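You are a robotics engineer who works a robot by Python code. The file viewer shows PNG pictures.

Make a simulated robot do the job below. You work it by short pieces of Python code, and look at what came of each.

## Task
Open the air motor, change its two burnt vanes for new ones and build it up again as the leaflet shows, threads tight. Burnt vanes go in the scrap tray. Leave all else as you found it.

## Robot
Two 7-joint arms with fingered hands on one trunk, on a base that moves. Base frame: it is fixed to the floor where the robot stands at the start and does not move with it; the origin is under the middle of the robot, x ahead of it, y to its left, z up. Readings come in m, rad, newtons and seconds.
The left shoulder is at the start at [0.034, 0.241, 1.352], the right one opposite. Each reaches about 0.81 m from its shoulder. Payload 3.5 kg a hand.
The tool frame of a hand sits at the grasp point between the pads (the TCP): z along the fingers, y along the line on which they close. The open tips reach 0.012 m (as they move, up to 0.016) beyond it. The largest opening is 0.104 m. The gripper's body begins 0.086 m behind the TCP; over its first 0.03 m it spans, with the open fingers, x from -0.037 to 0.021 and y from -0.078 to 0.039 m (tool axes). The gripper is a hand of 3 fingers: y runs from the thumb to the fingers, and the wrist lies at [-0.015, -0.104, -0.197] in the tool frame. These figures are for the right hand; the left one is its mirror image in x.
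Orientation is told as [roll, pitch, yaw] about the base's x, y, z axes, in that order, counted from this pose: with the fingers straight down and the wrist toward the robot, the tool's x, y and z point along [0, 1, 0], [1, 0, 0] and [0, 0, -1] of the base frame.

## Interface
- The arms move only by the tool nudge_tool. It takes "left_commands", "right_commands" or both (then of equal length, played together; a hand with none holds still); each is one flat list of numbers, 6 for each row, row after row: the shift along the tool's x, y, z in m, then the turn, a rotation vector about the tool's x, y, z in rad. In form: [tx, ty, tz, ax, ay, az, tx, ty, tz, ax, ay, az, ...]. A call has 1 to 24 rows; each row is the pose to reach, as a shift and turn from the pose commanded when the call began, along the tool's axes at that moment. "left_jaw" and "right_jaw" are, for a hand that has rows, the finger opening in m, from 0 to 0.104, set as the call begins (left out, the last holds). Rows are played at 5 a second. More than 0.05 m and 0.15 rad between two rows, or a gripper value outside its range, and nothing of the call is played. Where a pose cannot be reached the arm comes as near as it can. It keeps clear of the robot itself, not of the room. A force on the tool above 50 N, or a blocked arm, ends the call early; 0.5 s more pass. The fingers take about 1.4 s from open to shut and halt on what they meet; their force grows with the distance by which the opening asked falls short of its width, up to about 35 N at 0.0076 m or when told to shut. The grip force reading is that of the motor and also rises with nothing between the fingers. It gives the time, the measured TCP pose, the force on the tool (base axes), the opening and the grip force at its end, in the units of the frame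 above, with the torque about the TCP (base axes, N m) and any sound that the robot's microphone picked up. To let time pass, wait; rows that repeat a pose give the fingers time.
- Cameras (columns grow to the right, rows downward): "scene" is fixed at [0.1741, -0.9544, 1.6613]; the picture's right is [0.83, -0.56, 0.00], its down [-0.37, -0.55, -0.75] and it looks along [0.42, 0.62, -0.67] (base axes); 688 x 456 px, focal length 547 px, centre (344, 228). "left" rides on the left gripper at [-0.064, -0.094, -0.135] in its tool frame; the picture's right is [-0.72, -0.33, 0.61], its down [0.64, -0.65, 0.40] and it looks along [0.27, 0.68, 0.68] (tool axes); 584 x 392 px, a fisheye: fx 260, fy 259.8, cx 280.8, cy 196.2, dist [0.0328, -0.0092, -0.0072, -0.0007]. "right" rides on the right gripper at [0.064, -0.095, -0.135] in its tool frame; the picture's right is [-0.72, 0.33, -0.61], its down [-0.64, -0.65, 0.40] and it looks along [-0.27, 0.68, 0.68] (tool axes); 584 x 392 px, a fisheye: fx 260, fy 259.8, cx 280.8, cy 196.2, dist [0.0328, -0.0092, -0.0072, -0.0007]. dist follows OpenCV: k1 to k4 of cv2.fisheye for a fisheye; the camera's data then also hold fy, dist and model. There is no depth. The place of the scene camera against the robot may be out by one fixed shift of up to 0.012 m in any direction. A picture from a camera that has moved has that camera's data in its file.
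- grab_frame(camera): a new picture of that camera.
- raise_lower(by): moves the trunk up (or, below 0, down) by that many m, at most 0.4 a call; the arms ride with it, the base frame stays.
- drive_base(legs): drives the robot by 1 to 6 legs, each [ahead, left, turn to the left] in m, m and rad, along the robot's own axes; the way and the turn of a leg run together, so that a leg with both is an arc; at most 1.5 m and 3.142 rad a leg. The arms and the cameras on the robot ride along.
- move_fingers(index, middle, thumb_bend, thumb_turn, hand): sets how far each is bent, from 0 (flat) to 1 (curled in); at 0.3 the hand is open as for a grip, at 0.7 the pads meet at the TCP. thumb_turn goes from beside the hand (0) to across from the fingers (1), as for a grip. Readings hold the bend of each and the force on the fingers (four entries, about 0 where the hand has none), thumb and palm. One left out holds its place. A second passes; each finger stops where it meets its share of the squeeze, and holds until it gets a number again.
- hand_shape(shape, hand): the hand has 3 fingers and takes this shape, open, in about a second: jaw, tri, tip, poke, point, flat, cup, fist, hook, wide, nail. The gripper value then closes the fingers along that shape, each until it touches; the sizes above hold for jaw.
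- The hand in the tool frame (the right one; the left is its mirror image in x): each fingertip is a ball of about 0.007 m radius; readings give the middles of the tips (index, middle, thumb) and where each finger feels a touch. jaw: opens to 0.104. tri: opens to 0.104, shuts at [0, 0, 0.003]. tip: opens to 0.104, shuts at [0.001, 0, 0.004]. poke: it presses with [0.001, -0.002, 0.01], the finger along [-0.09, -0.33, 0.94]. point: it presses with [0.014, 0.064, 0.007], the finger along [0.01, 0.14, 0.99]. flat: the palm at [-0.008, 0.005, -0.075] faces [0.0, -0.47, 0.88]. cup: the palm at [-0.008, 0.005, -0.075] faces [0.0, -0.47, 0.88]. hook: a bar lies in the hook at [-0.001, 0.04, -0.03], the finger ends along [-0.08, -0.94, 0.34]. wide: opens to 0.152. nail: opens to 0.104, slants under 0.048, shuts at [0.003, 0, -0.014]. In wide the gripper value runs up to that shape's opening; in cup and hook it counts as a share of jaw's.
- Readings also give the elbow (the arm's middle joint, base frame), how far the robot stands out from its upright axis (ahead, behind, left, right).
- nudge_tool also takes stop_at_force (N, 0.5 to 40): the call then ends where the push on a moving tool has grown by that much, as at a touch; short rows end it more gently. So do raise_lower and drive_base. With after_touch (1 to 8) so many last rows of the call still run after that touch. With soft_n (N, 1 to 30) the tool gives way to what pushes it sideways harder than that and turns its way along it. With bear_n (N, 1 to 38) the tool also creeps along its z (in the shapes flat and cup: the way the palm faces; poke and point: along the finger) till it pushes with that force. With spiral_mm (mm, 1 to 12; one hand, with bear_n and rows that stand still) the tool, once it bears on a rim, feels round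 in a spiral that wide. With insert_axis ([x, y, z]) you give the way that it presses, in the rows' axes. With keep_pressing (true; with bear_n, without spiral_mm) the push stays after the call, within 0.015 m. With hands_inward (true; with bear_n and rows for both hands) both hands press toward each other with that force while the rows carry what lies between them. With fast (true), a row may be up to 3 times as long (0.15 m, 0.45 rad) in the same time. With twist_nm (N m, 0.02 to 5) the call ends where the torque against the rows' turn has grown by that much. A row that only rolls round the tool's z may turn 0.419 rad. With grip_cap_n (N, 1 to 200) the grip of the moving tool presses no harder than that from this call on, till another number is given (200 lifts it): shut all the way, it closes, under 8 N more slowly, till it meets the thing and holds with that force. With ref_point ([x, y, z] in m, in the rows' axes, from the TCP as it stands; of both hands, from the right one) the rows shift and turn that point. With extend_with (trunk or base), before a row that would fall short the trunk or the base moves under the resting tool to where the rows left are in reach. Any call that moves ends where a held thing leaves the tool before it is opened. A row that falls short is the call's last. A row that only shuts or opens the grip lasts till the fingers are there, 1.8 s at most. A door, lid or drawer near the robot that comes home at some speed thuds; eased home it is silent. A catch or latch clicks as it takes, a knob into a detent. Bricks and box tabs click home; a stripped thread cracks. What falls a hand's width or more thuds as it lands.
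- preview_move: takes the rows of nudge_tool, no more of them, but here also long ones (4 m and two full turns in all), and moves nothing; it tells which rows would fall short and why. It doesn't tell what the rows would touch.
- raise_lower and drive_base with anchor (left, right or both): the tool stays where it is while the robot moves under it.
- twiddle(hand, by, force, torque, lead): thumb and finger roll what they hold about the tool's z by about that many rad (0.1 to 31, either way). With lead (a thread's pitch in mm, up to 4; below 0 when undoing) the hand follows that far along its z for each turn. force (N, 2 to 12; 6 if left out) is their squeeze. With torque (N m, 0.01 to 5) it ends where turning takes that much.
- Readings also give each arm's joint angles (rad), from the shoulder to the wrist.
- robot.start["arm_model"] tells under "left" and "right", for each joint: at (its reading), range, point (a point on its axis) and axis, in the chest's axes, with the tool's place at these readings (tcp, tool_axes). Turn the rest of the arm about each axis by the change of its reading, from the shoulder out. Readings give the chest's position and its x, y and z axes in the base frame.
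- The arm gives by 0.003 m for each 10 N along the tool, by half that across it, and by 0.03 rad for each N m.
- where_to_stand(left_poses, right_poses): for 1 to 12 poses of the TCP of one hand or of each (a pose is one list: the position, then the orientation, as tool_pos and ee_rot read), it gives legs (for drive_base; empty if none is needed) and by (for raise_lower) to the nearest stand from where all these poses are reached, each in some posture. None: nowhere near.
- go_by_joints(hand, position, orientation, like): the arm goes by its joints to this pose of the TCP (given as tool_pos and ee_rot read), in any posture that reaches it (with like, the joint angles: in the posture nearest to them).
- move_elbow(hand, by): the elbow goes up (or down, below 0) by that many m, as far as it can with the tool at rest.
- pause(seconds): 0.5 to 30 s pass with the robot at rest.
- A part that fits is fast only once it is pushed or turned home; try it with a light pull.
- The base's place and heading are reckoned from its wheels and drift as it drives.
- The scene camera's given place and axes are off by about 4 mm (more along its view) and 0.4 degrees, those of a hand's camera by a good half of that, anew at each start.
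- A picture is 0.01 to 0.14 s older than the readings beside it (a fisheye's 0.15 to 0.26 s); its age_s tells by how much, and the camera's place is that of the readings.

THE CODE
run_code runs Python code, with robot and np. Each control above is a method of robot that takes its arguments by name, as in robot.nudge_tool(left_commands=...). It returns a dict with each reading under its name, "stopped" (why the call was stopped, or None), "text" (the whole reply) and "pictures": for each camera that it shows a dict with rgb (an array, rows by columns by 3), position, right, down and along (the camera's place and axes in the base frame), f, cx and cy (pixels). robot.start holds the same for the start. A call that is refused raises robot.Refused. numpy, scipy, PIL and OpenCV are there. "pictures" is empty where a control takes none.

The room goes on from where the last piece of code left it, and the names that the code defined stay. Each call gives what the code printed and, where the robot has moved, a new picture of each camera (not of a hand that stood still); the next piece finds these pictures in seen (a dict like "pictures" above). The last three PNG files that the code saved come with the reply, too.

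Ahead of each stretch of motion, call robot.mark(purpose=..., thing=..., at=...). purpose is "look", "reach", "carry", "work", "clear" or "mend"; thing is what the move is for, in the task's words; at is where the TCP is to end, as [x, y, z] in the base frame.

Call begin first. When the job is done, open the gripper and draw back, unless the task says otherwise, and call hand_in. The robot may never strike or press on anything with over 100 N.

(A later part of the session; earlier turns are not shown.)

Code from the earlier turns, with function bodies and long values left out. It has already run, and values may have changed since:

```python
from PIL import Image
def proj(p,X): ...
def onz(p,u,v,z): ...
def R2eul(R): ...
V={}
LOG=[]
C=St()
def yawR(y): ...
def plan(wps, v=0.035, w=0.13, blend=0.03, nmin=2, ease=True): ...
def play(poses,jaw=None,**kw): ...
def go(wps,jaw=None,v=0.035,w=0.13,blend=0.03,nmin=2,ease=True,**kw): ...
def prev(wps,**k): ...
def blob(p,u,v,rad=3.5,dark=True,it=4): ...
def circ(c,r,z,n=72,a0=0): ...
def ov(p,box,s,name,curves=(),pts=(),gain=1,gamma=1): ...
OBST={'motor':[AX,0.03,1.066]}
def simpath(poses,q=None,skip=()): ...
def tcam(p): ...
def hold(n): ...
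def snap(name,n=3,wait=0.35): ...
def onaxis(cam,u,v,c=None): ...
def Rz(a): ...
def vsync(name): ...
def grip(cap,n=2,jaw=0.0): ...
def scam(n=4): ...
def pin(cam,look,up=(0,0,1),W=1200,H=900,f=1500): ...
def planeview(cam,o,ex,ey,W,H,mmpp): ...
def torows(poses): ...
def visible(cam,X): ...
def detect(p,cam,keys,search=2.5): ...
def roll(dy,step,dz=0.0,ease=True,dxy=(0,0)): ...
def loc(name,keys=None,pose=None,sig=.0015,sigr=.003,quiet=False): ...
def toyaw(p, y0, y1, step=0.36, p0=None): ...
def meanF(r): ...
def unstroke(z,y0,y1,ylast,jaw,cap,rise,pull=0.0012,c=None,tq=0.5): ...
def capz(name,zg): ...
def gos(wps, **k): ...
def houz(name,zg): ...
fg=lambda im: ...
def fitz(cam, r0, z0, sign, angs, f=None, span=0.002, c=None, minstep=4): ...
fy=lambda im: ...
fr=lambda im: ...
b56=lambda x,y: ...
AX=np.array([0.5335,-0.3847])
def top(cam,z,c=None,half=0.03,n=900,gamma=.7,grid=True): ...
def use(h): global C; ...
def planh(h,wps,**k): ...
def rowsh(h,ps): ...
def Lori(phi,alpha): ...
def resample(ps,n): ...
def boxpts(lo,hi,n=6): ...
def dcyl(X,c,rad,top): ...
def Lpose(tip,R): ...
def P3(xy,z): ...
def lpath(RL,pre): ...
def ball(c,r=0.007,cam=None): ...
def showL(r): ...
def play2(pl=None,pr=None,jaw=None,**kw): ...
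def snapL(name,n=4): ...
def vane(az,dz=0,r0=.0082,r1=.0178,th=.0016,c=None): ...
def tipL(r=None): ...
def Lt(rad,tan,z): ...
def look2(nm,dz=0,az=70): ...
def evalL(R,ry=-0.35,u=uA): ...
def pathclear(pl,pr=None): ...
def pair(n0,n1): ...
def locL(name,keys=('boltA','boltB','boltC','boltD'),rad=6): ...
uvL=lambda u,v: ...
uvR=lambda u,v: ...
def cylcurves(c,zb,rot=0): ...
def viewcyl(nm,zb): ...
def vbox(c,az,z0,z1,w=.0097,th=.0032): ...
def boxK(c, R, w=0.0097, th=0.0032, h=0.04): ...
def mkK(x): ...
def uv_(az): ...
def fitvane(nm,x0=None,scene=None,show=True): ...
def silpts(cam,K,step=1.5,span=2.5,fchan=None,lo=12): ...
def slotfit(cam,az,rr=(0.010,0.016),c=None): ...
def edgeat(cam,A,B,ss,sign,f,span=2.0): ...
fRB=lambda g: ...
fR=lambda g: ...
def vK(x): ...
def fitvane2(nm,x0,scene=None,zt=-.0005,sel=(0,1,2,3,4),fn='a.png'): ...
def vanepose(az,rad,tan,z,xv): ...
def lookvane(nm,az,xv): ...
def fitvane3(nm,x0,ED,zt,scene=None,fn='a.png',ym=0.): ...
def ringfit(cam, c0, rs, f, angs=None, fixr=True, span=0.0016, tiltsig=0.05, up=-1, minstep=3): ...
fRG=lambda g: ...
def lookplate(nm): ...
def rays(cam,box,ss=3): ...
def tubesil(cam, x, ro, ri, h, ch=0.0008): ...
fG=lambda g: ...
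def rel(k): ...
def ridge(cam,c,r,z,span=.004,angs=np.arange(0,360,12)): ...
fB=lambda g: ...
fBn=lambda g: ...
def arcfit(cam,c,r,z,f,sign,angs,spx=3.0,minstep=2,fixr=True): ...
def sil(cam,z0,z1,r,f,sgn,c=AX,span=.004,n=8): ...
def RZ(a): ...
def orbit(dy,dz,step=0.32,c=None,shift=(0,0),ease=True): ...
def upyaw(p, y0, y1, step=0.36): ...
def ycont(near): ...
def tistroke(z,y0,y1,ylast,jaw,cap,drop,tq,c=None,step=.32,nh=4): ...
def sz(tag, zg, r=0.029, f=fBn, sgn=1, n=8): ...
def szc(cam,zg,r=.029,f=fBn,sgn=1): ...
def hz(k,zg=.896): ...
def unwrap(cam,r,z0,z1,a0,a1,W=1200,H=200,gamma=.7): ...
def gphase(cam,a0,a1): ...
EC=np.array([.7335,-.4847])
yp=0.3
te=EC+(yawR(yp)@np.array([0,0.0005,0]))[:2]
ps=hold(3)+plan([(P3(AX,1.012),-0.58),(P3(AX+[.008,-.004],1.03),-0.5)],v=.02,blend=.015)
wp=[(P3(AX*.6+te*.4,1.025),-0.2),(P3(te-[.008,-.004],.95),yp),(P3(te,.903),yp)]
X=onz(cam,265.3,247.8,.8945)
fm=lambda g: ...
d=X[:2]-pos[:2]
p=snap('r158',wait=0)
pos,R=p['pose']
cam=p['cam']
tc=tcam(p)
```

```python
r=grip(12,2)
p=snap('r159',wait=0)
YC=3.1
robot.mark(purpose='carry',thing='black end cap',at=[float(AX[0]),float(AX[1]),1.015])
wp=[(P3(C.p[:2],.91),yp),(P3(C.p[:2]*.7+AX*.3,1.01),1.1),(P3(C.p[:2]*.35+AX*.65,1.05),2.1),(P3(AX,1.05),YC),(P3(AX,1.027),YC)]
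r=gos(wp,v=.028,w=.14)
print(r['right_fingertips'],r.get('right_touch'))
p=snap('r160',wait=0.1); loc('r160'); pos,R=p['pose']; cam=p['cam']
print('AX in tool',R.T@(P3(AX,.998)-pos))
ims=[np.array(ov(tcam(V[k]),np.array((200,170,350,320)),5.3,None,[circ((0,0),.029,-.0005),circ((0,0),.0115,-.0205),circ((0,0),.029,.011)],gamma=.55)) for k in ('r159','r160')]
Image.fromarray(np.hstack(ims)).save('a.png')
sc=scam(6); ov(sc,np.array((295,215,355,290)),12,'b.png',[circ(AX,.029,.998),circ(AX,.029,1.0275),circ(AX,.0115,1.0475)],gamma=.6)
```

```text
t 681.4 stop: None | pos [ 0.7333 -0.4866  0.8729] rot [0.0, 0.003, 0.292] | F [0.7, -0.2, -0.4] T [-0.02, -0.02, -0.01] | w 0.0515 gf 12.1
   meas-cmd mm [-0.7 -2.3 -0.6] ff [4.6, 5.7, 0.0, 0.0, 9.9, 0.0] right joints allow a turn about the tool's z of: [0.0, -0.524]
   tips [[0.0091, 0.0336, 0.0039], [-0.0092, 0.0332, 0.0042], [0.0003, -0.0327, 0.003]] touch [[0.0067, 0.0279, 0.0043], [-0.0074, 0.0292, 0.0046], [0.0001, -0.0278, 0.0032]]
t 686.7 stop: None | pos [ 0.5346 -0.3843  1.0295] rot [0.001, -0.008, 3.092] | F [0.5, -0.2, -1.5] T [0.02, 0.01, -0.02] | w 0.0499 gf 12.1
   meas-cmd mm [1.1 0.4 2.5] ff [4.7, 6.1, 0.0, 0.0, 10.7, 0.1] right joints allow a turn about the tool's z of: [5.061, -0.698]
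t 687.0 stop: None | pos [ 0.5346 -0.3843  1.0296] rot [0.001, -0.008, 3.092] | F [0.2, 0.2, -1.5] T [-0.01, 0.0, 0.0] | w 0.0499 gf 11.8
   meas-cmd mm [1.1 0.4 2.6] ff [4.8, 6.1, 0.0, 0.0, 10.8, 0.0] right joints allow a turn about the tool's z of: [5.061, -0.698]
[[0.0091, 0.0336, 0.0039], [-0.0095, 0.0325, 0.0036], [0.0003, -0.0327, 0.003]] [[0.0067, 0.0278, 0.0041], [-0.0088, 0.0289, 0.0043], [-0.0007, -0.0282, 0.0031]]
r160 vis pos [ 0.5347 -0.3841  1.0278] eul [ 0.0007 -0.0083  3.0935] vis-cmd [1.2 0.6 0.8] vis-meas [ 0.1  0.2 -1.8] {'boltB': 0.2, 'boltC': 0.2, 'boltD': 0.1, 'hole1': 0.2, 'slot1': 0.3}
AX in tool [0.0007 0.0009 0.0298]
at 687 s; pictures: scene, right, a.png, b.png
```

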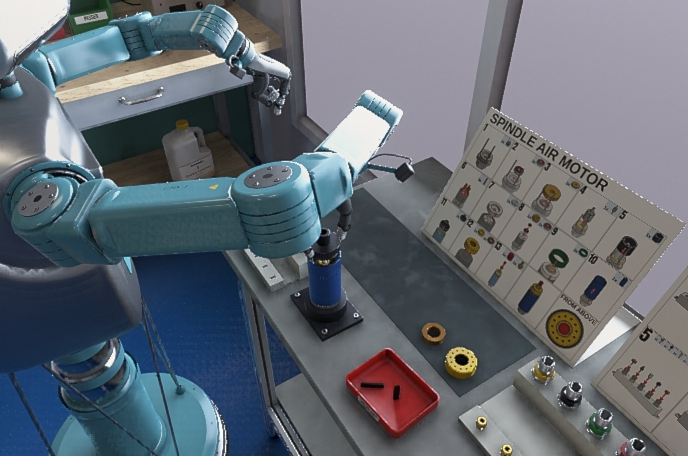

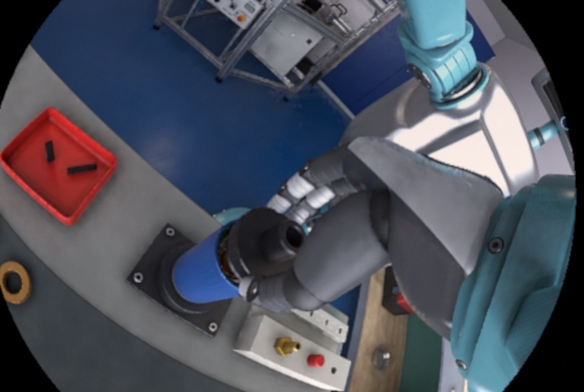

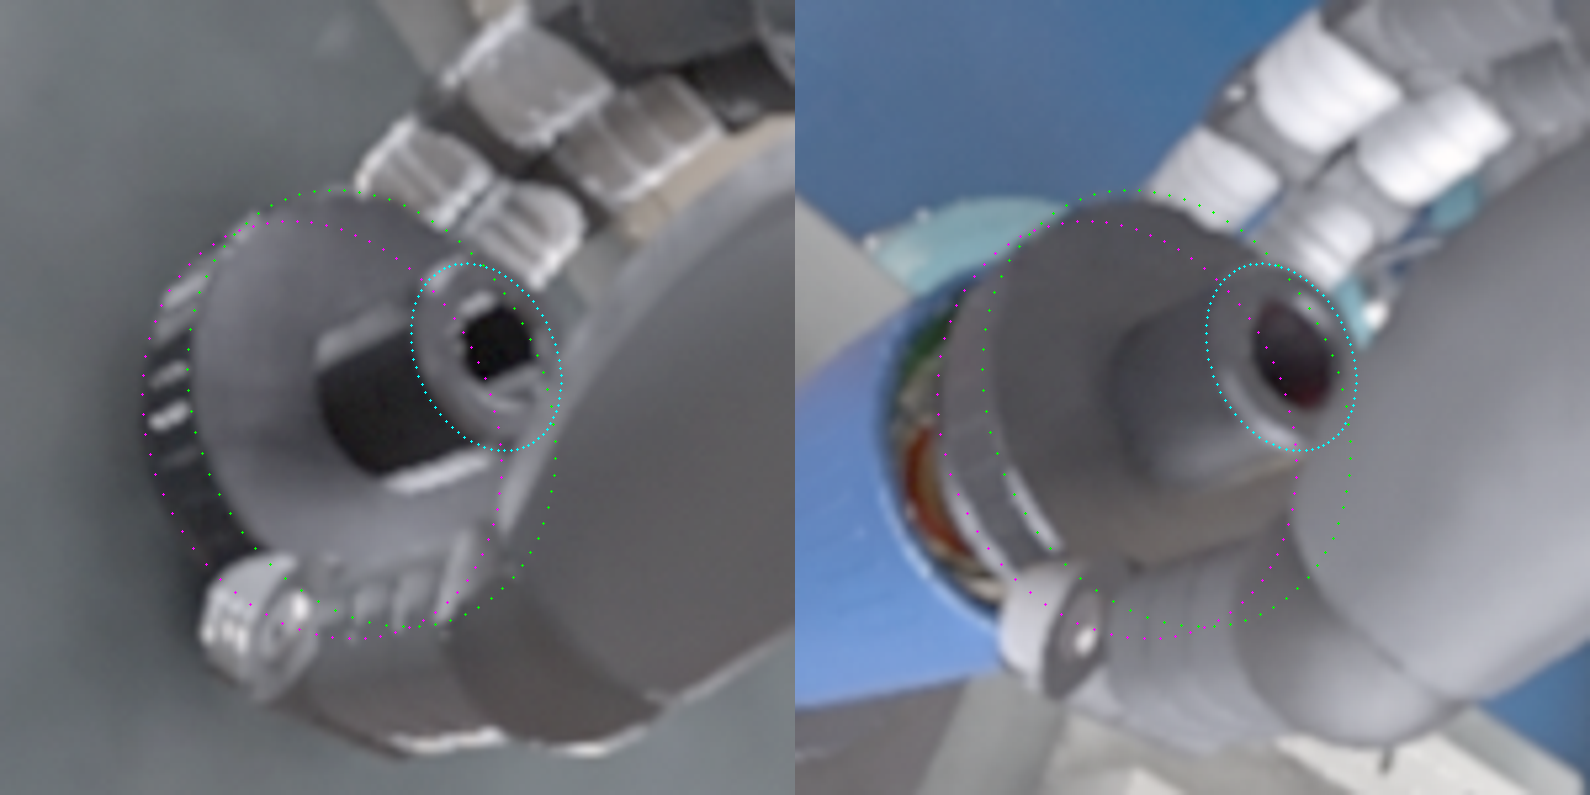

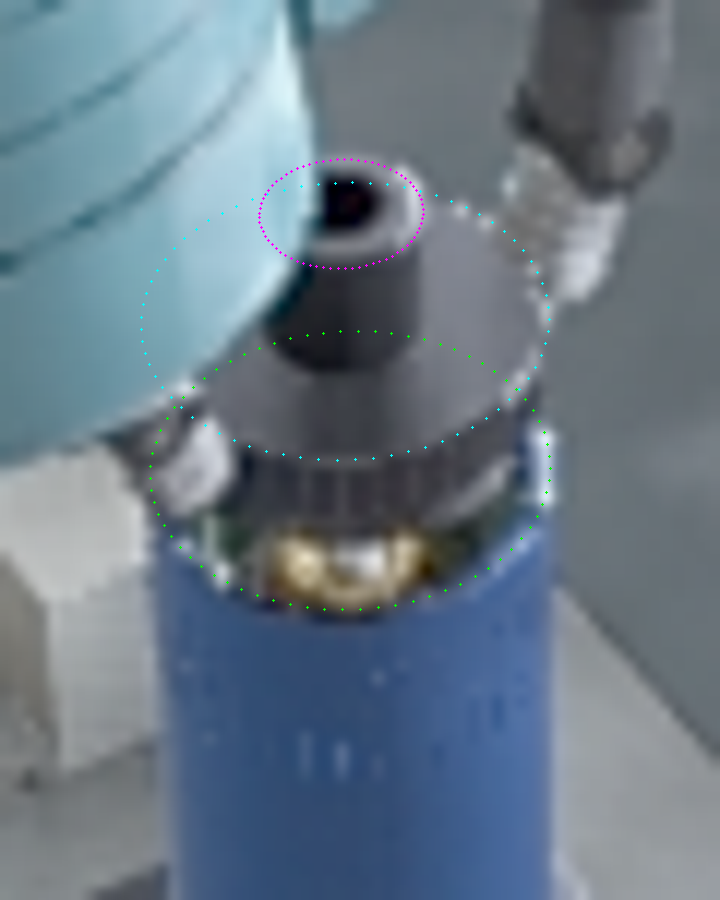

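```python
vsync('r160')
oc=np.array([-.0006,.0007,0]); t0=AX-(yawR(YC)@oc)[:2]; print(t0,C.p)
robot.mark(purpose='work',thing='black end cap',at=[float(t0[0]),float(t0[1]),1.011])
r=gos([(P3(t0,1.021),YC)],v=.003,stop_at_force=2.5)
p=snap('r161',wait=0); loc('r161'); pos,R=p['pose']; print('AX in tool',R.T@(P3(AX,.998)-pos))
```

```text
[ 0.5342 -0.3853] [ 0.5347 -0.3841  1.0278]
t 688.2 stop: None | pos [ 0.5331 -0.3866  1.0198] rot [-0.002, 0.006, 3.1] | F [-0.5, -0.6, -1.8] T [0.0, -0.03, -0.01] | w 0.0499 gf 12.4
   meas-cmd mm [-1.1 -1.3 -1.2] ff [4.7, 6.2, 0.0, 0.1, 10.7, 0.0] right joints allow a turn about the tool's z of: [5.061, -0.698]
r161 vis pos [ 0.5341 -0.3858  1.0204] eul [-0.0039  0.0043  3.1017] vis-cmd [-0.1 -0.5 -0.6] vis-meas [1.  0.8 0.6] {'boltB': 0.2, 'boltC': 0.1, 'boltD': 0.1, 'hole1': 0.3, 'slot1': 0.4}
AX in tool [-0.001   0.0007  0.0224]
at 688 s; pictures: scene, right
```

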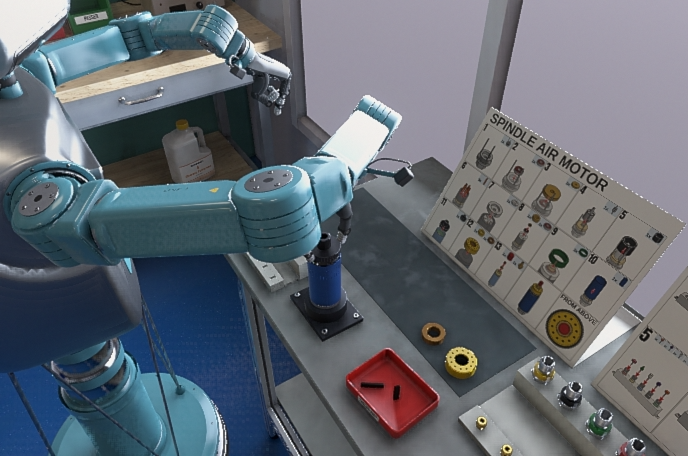

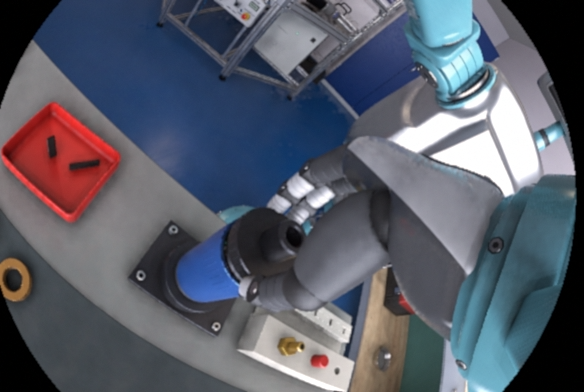

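```python
r=go([(C.p+[0,.0003,-0.012],None)],v=.002,stop_at_force=3.5,ease=False)
p=snap('r162',wait=0.1); loc('r162'); pos,R=p['pose']; cam=p['cam']; print('AX in tool',R.T@(P3(AX,.998)-pos),r['right_fingertips'])
ims=[np.array(ov(tcam(V[k]),np.array((200,170,350,320)),5.3,None,[circ((0,0),.029,-.0005),circ((0,0),.0115,-.0205),circ((0,0),.029,.011)],gamma=.55)) for k in ('r161','r162')]
Image.fromarray(np.hstack(ims)).save('a.png')
sc=scam(6); ov(sc,np.array((295,215,355,290)),12,'b.png',[circ(AX,.029,.998),circ(AX,.029,pos[2]+.0005),circ(AX,.0115,pos[2]+.0205)],gamma=.6)
```

```text
t 690.0 stop: stopped in row 7 (right hand): the force on the tool changed by as much as was asked; the commanded pose now lies on the row's line, as far along as the tool got | pos [ 0.5324 -0.3867  1.0137] rot [-0.002, 0.004, 3.1] | F [-0.1, -0.8, 0.5] T [0.01, 0.03, -0.01] | w 0.05 gf 12.2
   meas-cmd mm [0. 0. 0.] ff [4.7, 6.5, 0.1, 0.0, 11.1, 0.1] right joints allow a turn about the tool's z of: [5.061, -0.698] / stopped in row 7 (right hand): the force on the tool changed by as much as was asked; the commanded pose now lies on the row's line, as far along as the tool got
r162 vis pos [ 0.5331 -0.3855  1.0142] eul [-0.0023  0.0036  3.1008] vis-cmd [0.7 1.2 0.5] vis-meas [0.7 1.2 0.5] {'boltB': 0.0, 'boltC': 0.1, 'boltD': 0.1, 'hole1': 0.2, 'slot1': 0.1}
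AX in tool [-0.0008 -0.0003  0.0162] [[0.0099, 0.0321, 0.0047], [-0.0095, 0.0325, 0.0036], [0.0003, -0.0327, 0.003]]
at 690 s; pictures: scene, right, a.png, b.png
```

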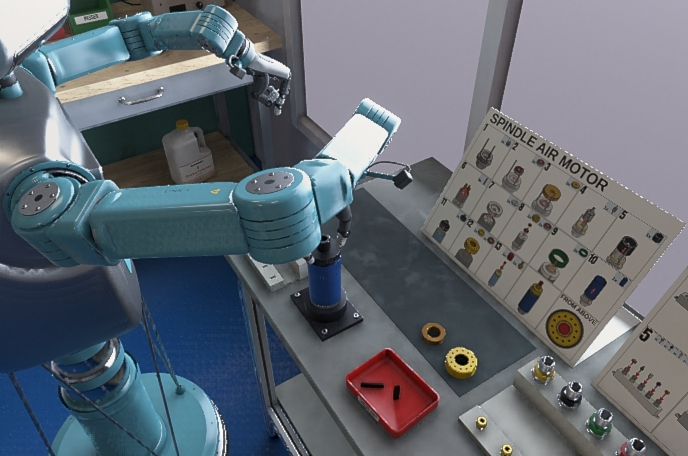

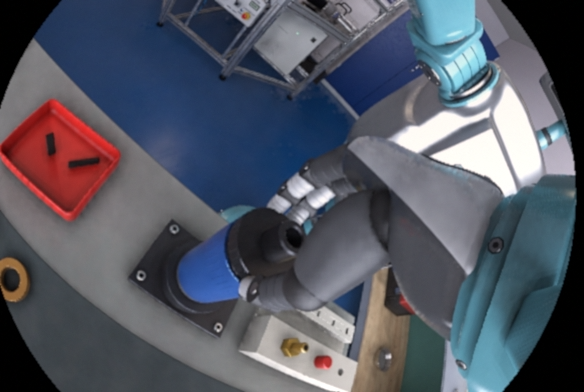

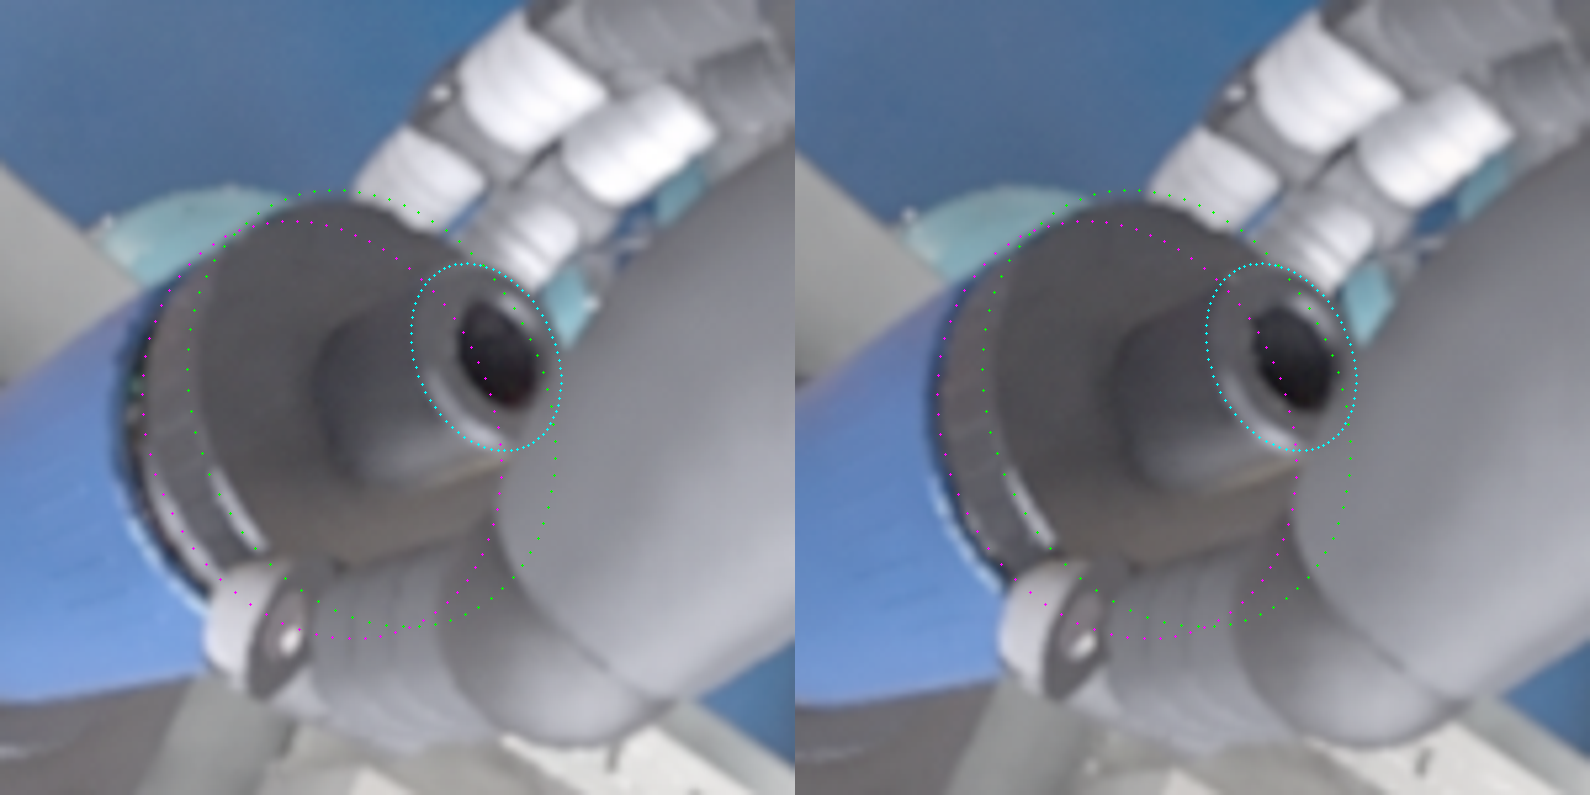

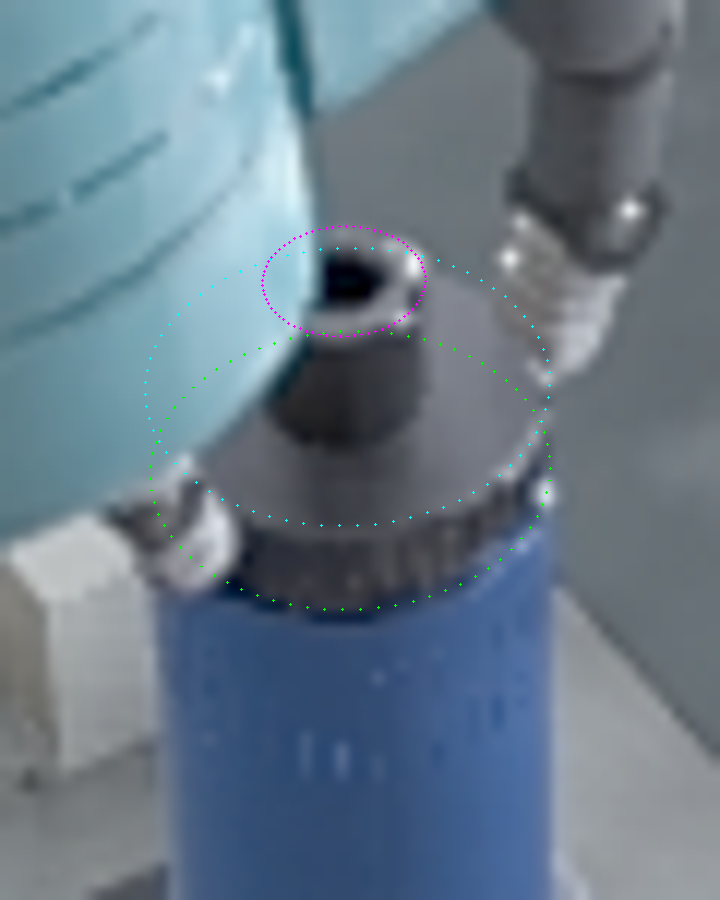

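```python
vsync('r162')
ps=orbit(-4.75,-0.0016,0.3); ps+=[ps[-1]]*2
r=play(ps,twist_nm=0.2); print(meanF(r),r['right_fingertips'])
def bore(k,zg):
    p=V[k]; u=blob(p,*proj(p['cam'],np.r_[AX,zg]),9); return np.round(onaxis(p['cam'],*u),4)
p=snap('r163',wait=0); loc('r163',sigr=.005)
print([(k,bore(k,zg)) for k,zg in [('r32',1.031),('r33',1.031),('r34',1.031),('r36',1.033),('r37',1.034),('r162',1.0347),('r163',1.0335)]])
ov(p['cam'],np.array((200,170,350,320)),5.3,'a.png',[circ(AX,.029,.998),circ(AX,.029,1.0135),circ(AX,.0115,1.0335)],gamma=.55)
```

```text
t 693.9 stop: None | pos [ 0.5347 -0.3859  1.0128] rot [0.003, 0.004, -1.649] | F [-1.4, 0.6, 3.2] T [0.0, 0.01, 0.02] | w 0.0497 gf 12.7
   meas-cmd mm [ 0.4 -0.8  0.2] ff [5.0, 6.9, 0.0, 0.0, 11.3, 0.0] right joints allow a turn about the tool's z of: [0.349, -5.411]
[-1.51 -0.73  2.99] [[0.0075, 0.0324, 0.0039], [-0.0095, 0.0325, 0.0036], [-0.0015, -0.0326, 0.003]]
r163 vis pos [ 0.5344 -0.3851  1.0132] eul [ 0.0027  0.0048 -1.6446] vis-cmd [0.1 0.  0.6] vis-meas [-0.3  0.8  0.4] {'boltA': 0.0, 'boltC': 0.1, 'boltD': 0.1}
[('r32', array([1.031 , 0.0013])), ('r33', array([1.0309, 0.0012])), ('r34', array([1.031 , 0.0003])), ('r36', array([ 1.0333, -0.0017])), ('r37', array([ 1.0343, -0.0018])), ('r162', array([ 1.0353, -0.0009])), ('r163', array([1.0338, 0.0014]))]
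at 694 s; pictures: scene, right, a.png
```

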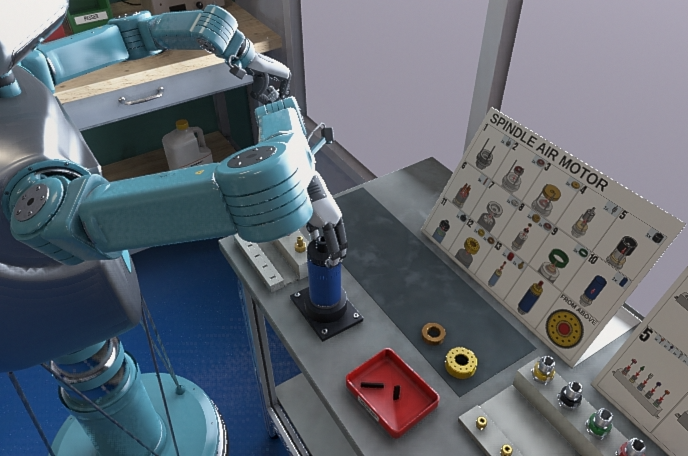

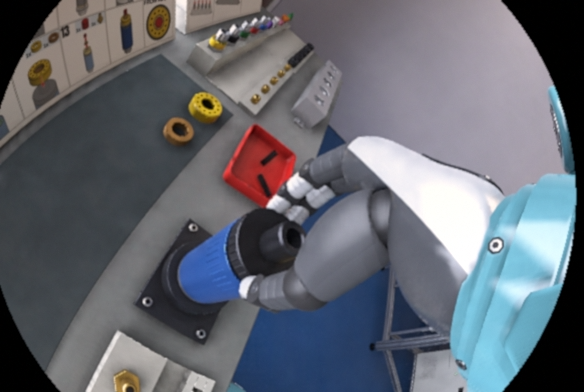

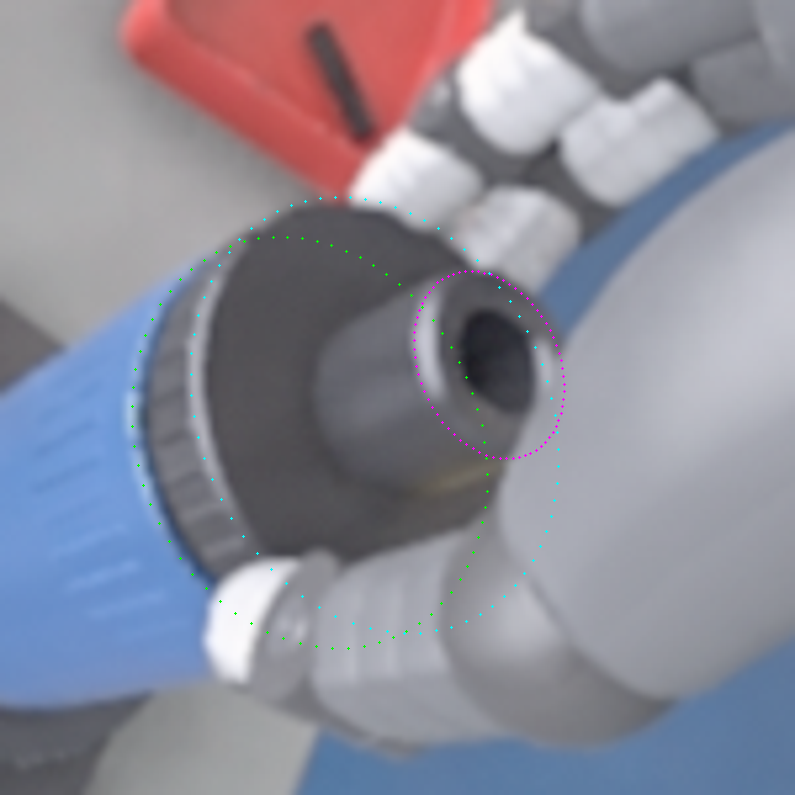

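```python
yl=-1.65
for i,z in enumerate((1.0122,1.011)):
    r=tistroke(z,3.5,-1.7,yl,0.073,13,0.0013,0.2); yl=-1.7
    k='r164'+'ab'[i]; p=snap(k,wait=0); loc(k,sigr=.005); print(bore(k,1.0325-.0012*i))
    if r['stopped']: break
```

```text
t 699.7 stop: None | pos [ 0.5333 -0.3851  1.0116] rot [0.002, -0.002, -2.783] | F [-0.1, -0.4, 0.0] T [-0.01, -0.01, -0.04] | w 0.0743 gf 0.0
   meas-cmd mm [-0.2 -0.4 -0.6] ff [0.0, 0.0, 0.0, 0.0, 0.1, 0.1] right joints allow a turn about the tool's z of: [5.585, -0.349]
t 705.7 stop: None | pos [ 0.5327 -0.385   1.0103] rot [0.002, -0.002, -1.701] | F [-1.4, -1.7, 1.0] T [-0.03, 0.01, 0.03] | w 0.0494 gf 12.7
   meas-cmd mm [-0.8 -0.3 -0.6] ff [6.4, 7.3, 0.1, 0.0, 12.2, 0.0] right joints allow a turn about the tool's z of: [0.349, -5.585]
   mean F [ 0.19 -1.56  0.75] [[0.0083, 0.0319, 0.004], [-0.0091, 0.0324, 0.0038], [-0.0002, -0.0333, 0.0033]] None
r164a vis pos [ 0.5331 -0.3846  1.01  ] eul [ 0.0038 -0.0026 -1.7023] vis-cmd [-0.4  0.1 -0.9] vis-meas [ 0.4  0.4 -0.3] {'boltA': 0.1, 'boltC': 0.0, 'boltD': 0.1}
[1.032 0.001]
t 710.8 stop: None | pos [ 0.533  -0.3849  1.0106] rot [0.004, -0.002, -2.781] | F [-0.2, -0.8, -0.3] T [-0.03, 0.01, -0.03] | w 0.0729 gf 0.0
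   meas-cmd mm [-0.5 -0.2 -0.4] ff [0.0, 0.0, 0.0, 0.0, 0.0, 0.1] right joints allow a turn about the tool's z of: [5.585, -0.349]
t 716.9 stop: None | pos [ 0.5332 -0.3855  1.01  ] rot [0.003, -0.004, -1.701] | F [-2.0, -2.0, 2.6] T [-0.04, 0.0, 0.0] | w 0.0488 gf 12.9
   meas-cmd mm [-0.3 -0.8  0.3] ff [7.8, 7.0, 0.0, 0.0, 11.4, 0.0] right joints allow a turn about the tool's z of: [0.349, -5.585]
   mean F [-0.96 -2.53  1.97] [[0.0089, 0.0303, 0.0038], [-0.0091, 0.0326, 0.0044], [0.0002, -0.0344, 0.0036]] None
r164b vis pos [ 0.5332 -0.3853  1.0091] eul [ 0.0037 -0.0042 -1.7026] vis-cmd [-0.3 -0.6 -0.6] vis-meas [ 0.   0.2 -0.9] {'boltA': 0.1, 'boltC': 0.0, 'boltD': 0.0}
[1.0309 0.0015]
at 717 s; pictures: scene, right
```

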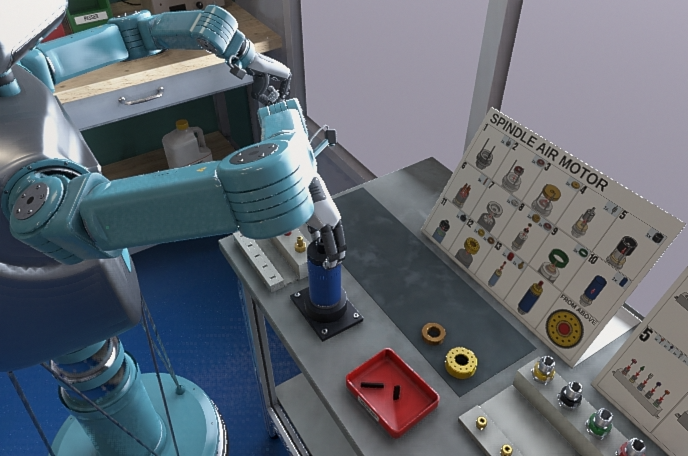

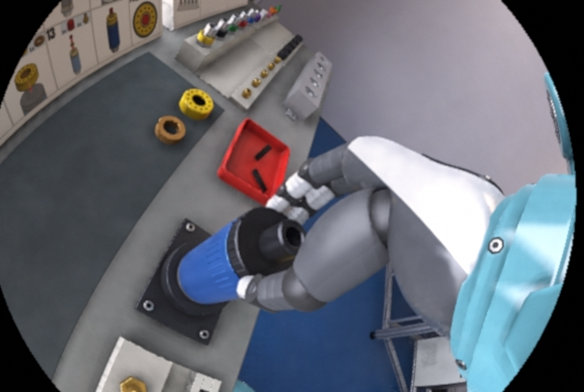

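```python
r=tistroke(1.0112,3.5,-1.7,-1.7,0.073,15,0.0008,0.2)
k='r165'; p=snap(k,wait=0); loc(k,sigr=.005); print(bore(k,1.0305))
ov(p['cam'],np.array((200,170,350,320)),5.3,'a.png',[circ(AX,.029,.998),circ(AX,.029,1.011),circ(AX,.0115,1.031)],gamma=.55)
```

```text
t 722.5 stop: None | pos [ 0.5344 -0.3844  1.011 ] rot [0.001, 0.002, -2.782] | F [0.0, -0.2, -0.1] T [-0.03, 0.04, 0.01] | w 0.0746 gf 0.0
   meas-cmd mm [ 0.9  0.3 -0.2] ff [0.0, 0.0, 0.1, 0.0, 0.0, 0.1] right joints allow a turn about the tool's z of: [5.585, -0.349]
t 727.5 stop: stopped in row 19 (right hand): the torque grew by the amount asked; the commanded pose is now the measured one | pos [ 0.5331 -0.3854  1.0105] rot [0.001, -0.003, -0.379] | F [-3.5, -5.5, 0.7] T [-0.03, 0.08, 0.1] | w 0.0494 gf 15.0
   meas-cmd mm [0. 0. 0.] ff [6.6, 8.0, 0.0, 0.0, 13.9, 0.0] right joints allow a turn about the tool's z of: [1.571, -4.189] / stopped in row 19 (right hand): the torque grew by the amount asked; the commanded pose is now the measured one
   mean F [-3.5 -5.5  0.7] [[0.0095, 0.033, 0.0039], [-0.0089, 0.0324, 0.004], [0.0011, -0.0342, 0.003]] None
r165 vis pos [ 0.533  -0.3848  1.0104] eul [ 0.0018 -0.0014 -0.3879] vis-cmd [-0.1  0.6 -0.1] vis-meas [-0.1  0.6 -0.1] {'boltA': 0.1, 'boltB': 0.0, 'boltD': 0.1, 'slot3': 0.1, 'slot5': 0.1}
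[1.0303 0.0019]
at 727 s; pictures: scene, right, a.png
```

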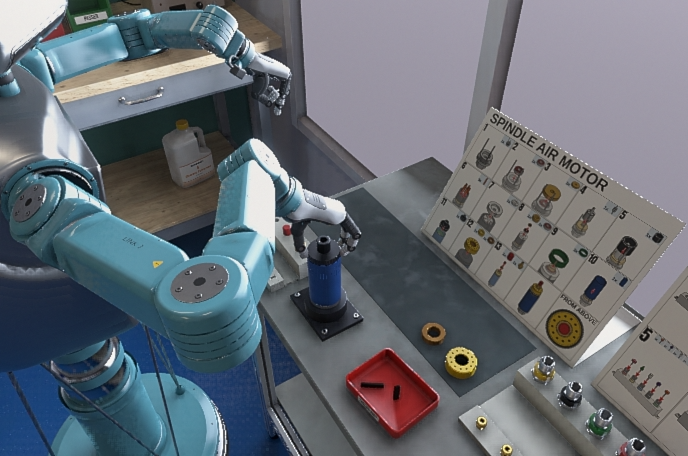

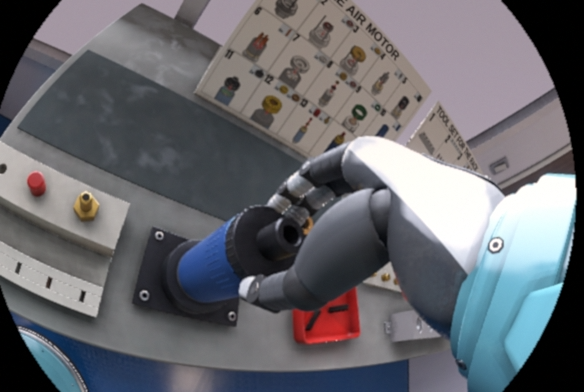

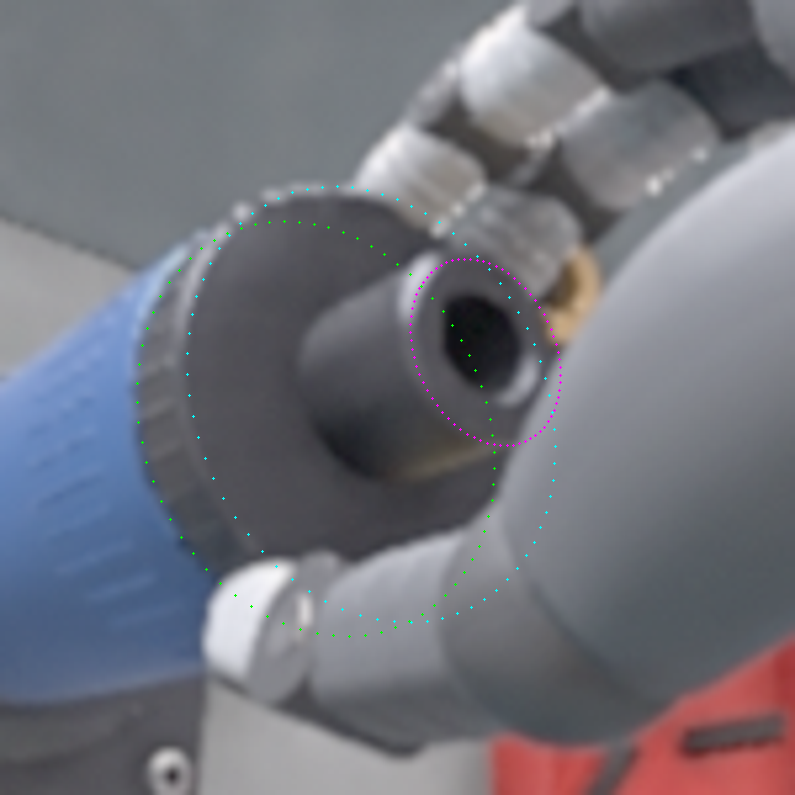

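```python
vsync('r165')
ps=hold(2)+orbit(-0.9,-0.0001,0.06,ease=False,shift=(-.0004,-.0008)); ps+=[ps[-1]]*2
r=play(ps,jaw=0.0,grip_cap_n=26,twist_nm=0.3); print(meanF(r),r['right_fingertips'],r.get('sound'),r.get('sounds'))
k='r166'; p=snap(k,wait=0); loc(k,sigr=.005); print(bore(k,1.0305))
for k in ['r155','r165','r166']:
    cam=V[k]['cam']; yv=np.degrees(np.arctan2(*(cam['position'][:2]-AX)[::-1])); print(k,round(yv),gphase(cam,yv-45,yv+5))
Image.fromarray(np.vstack([unwrap(V[k]['cam'],.0289,.965,1.015,40,200,H=300,gamma=.55) for k in ('r165','r166')])).save('a.png')
```

```text
t 729.3 stop: stopped in row 6 (right hand): the torque grew by the amount asked; the commanded pose is now the measured one | pos [ 0.5336 -0.3831  1.009 ] rot [0.005, -0.002, -0.527] | F [-0.4, -1.9, 0.1] T [-0.06, -0.03, 0.41] | w 0.0443 gf 25.7
   meas-cmd mm [0. 0. 0.] ff [14.6, 13.4, 0.1, 0.0, 25.6, 0.0] right joints allow a turn about the tool's z of: [1.396, -4.363] / stopped in row 6 (right hand): the torque grew by the amount asked; the commanded pose is now the measured one
[-0.4 -1.9  0.1] [[0.01, 0.0303, 0.0041], [-0.0089, 0.0324, 0.004], [-0.0038, -0.0336, 0.0029]] None None
r166 vis pos [ 0.5332 -0.3838  1.0099] eul [ 0.0028 -0.0023 -0.5288] vis-cmd [-0.4 -0.7  0.9] vis-meas [-0.4 -0.7  0.9] {'boltA': 0.1, 'boltB': 0.1, 'boltD': 0.1, 'slot5': 0.1}
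[1.0304 0.0011]
r155 112 (10.0, np.float64(1.68))
r165 124 (8.2, np.float64(1.78))
r166 116 (9.7, np.float64(1.79))
at 729 s; pictures: scene, right, a.png
```

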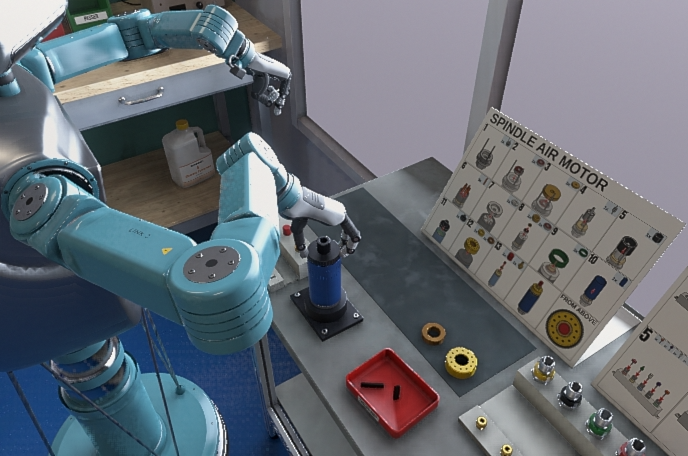

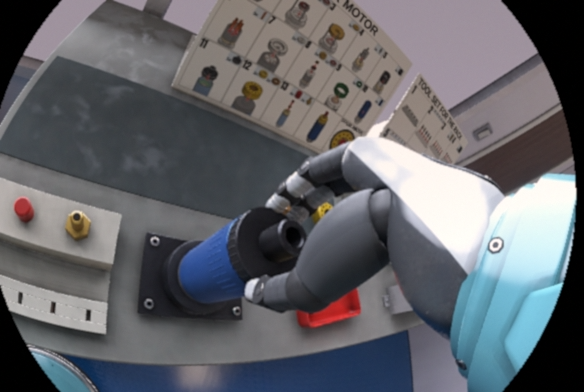

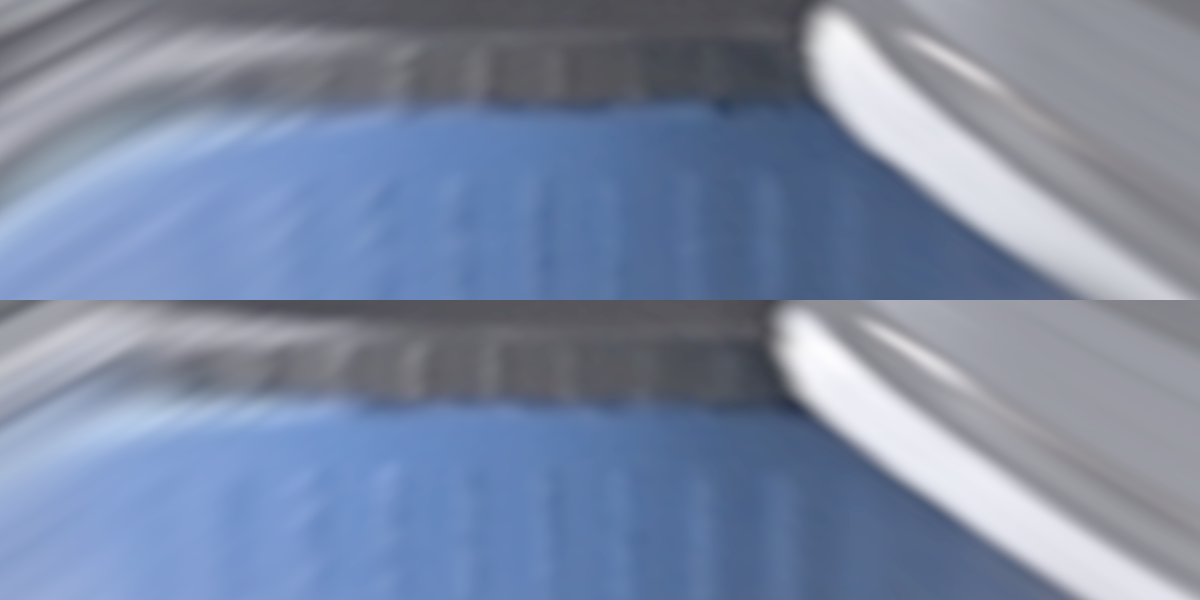

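```python
fO=lambda g:g[...,0]-g[...,2]
for k in ['r152','r153','r163','r164a','r164b','r158']:
    cam=V[k]['cam']
    x,n,e=ringfit(cam,np.r_[.656,-.550,.865],[(.021,-1)],fO,fixr=False,tiltsig=.002,span=.003,angs=np.degrees(np.arctan2(*(cam['position'][:2]-[.656,-.55])[::-1]))+np.arange(80,281,10)); print(k,'sil',x[[0,1,5]],n,e)
    if k!='r158':
        x,n,e=ringfit(cam,np.r_[.653,-.6256,.8705],[(.026,-1)],fO,fixr=False,tiltsig=.002,span=.003,angs=np.degrees(np.arctan2(*(cam['position'][:2]-[.653,-.6256])[::-1]))+np.arange(80,281,10)); print(k,'yel',x[[0,1,5]],n,e)
ims=[]
for k in ['r163','r164b']:
    cam=V[k]['cam']
    ims.append(np.array(ov(cam,np.array((145,75,235,160)),8,None,[circ((.656,-.55),.021,.865),circ((.656,-.55),.021,.853),circ((.653,-.6256),.026,.8705),circ((.653,-.6256),.026,.853)],gamma=.8)))
Image.fromarray(np.hstack(ims)).save('a.png')
for i,(t,p,R,d) in enumerate(LOG):
    if 20<i<38: print(i,t,p.round(4),round(R2eul(R)[2],2),d['right_grip_width'],d['right_grasp_force'],d['right_contact_force'],d['right_ft_torque'],d.get('right_shape'))
```

```text
r152 sil [ 0.6586 -0.5485  0.0207] 21 0.07
r152 yel [ 0.6556 -0.6222  0.0257] 21 0.09
r153 sil [ 0.6579 -0.5478  0.021 ] 21 0.09
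r153 yel [ 0.6547 -0.6219  0.0255] 21 0.12
r163 sil [ 0.6579 -0.5478  0.021 ] 21 0.08
r163 yel [ 0.6548 -0.6214  0.026 ] 21 0.06
r164a sil [ 0.6582 -0.5479  0.021 ] 21 0.06
r164a yel [ 0.6549 -0.6217  0.0258] 21 0.1
r164b sil [ 0.6576 -0.5477  0.0208] 21 0.08
r164b yel [ 0.6544 -0.6212  0.0258] 21 0.11
r158 sil [ 0.6543 -0.5491  0.0236] 11 0.28
21  [ 0.5332 -0.3847  1.06  ] 0.3 0.04 0.1 [0.8, 0.2, 0.1] [-0.01, -0.02, -0.02] tip
22  [ 0.5332 -0.3847  1.06  ] 0.3 0.0946 0.1 [0.2, -0.5, -0.5] [-0.01, -0.05, -0.01] tri
23  [ 0.5332 -0.3847  1.0245] 0.3 0.0698 0.1 [0.7, 0.4, 0.5] [-0.06, 0.01, -0.04] tri
24  [ 0.5332 -0.3847  1.0245] 0.3 0.0445 14.6 [-0.6, -1.0, 1.0] [-0.02, 0.01, -0.01] tri
25  [ 0.5332 -0.3847  1.0595] 0.3 0.0442 15.1 [-0.5, -0.4, -0.4] [0.0, -0.01, -0.01] tri
26  [ 0.655 -0.625  0.87 ] 0.0 0.0432 15.3 [0.6, -0.2, -0.6] [-0.03, 0.03, 0.02] tri
27  [ 0.6556 -0.6256  0.866 ] -0.0 0.0432 14.9 [-0.1, -0.2, 1.2] [0.06, -0.02, 0.01] tri
28  [ 0.6556 -0.6256  0.901 ] -0.0 0.0666 0.1 [0.3, 0.2, 0.2] [0.02, 0.05, -0.03] tri
29  [ 0.5332 -0.3847  1.045 ] 0.2 0.0667 0.1 [-0.4, -0.1, -0.2] [-0.03, -0.02, -0.02] tri
30  [ 0.5332 -0.3847  1.0235] 0.2 0.0556 0.1 [-0.2, 1.1, 1.1] [-0.04, -0.01, 0.02] tri
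31  [ 0.5332 -0.3847  1.0235] 0.2 0.0334 10.1 [-0.1, 0.7, -0.8] [0.05, -0.05, 0.0] tri
32  [ 0.5332 -0.3847  1.0535] 0.2 0.0336 9.8 [0.0, 0.7, -1.0] [0.0, 0.01, -0.01] tri
33  [ 0.66 -0.55  0.87] 0.15 0.0336 10.1 [-0.1, -1.0, -0.6] [-0.01, -0.03, -0.02] tri
34  [ 0.6579 -0.5499  0.8643] 0.15 0.0336 10.6 [-0.4, -0.4, 0.9] [0.02, 0.03, -0.03] tri
35  [ 0.6579 -0.5499  0.8993] 0.15 0.058 0.0 [-0.1, -1.0, 0.4] [0.03, 0.03, -0.01] tri
36  [ 0.5332 -0.3847  1.03  ] -1.4 0.0773 0.0 [-0.7, -0.1, 1.0] [0.0, 0.02, 0.0] tri
37  [ 0.5332 -0.3847  1.011 ] -1.4 0.0773 0.0 [0.0, 0.3, 0.0] [0.02, -0.03, -0.01] tri
at 729 s; pictures: a.png
```

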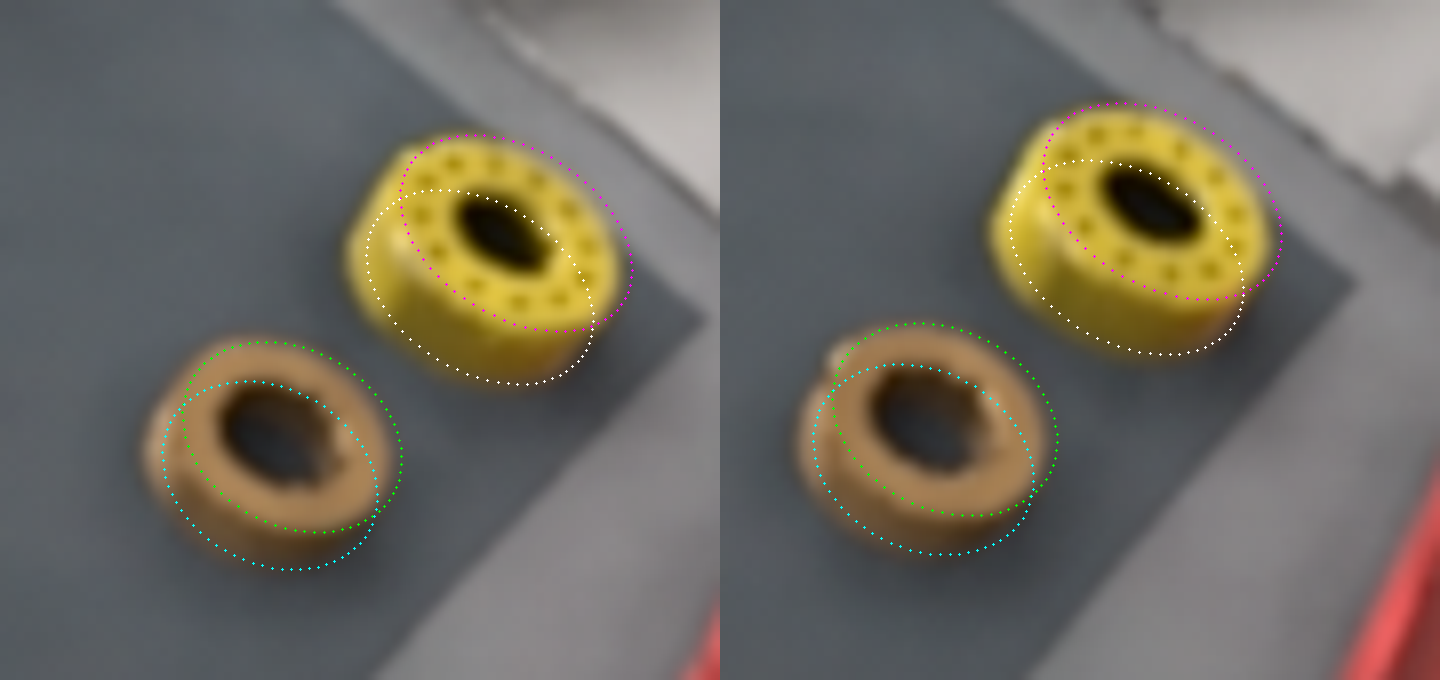

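```python
SL=np.array([.658,-.548]); YE=np.array([.655,-.622]); OBST['motor']=[AX,.029,1.031]
for yp in (-0.5,-0.2,0.1):
    wp=[(P3(AX,1.05),-0.53),(P3(AX*.6+SL*.4,1.045),(yp-.53)/2),(P3(SL,.94),yp),(P3(SL,.864),yp),(P3(SL,.92),yp),(P3(AX*.5+SL*.5,1.05),yp),(P3(AX,1.06),0.0)]
    ps=plan(wp); print(yp,simpath(ps[5:-5]))
    r=prev(wp)
```

```text
-0.5 (array([ 1.7283,  1.3617, -1.4144,  2.0779,  1.0574, -1.4905,  1.2017]), np.float64(2.9738104264544493e-05), (np.float64(0.038), 'motor', 9))
22 rows: every row is in reach
right fingertips at the last pose, as now bent (base frame): [[0.564, -0.376, 1.057], [0.565, -0.395, 1.057], [0.5, -0.389, 1.058]]
-0.2 (array([ 1.6753,  1.4346, -1.4428,  1.9758,  1.1512, -1.1931,  0.8113]), np.float64(2.705214224140829e-05), (np.float64(0.036), 'motor', 9))
21 rows: every row is in reach
right fingertips at the last pose, as now bent (base frame): [[0.564, -0.376, 1.057], [0.565, -0.395, 1.057], [0.5, -0.389, 1.058]]
0.1 (array([ 1.6696,  1.4644, -1.442 ,  1.8895,  1.371 , -1.0506,  0.3776]), np.float64(0.00021925023802092598), (np.float64(0.053), 'motor', 9))
21 rows: every row is in reach
right fingertips at the last pose, as now bent (base frame): [[0.564, -0.376, 1.057], [0.565, -0.395, 1.057], [0.5, -0.389, 1.058]]
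at 729 s; pictures: scene
```

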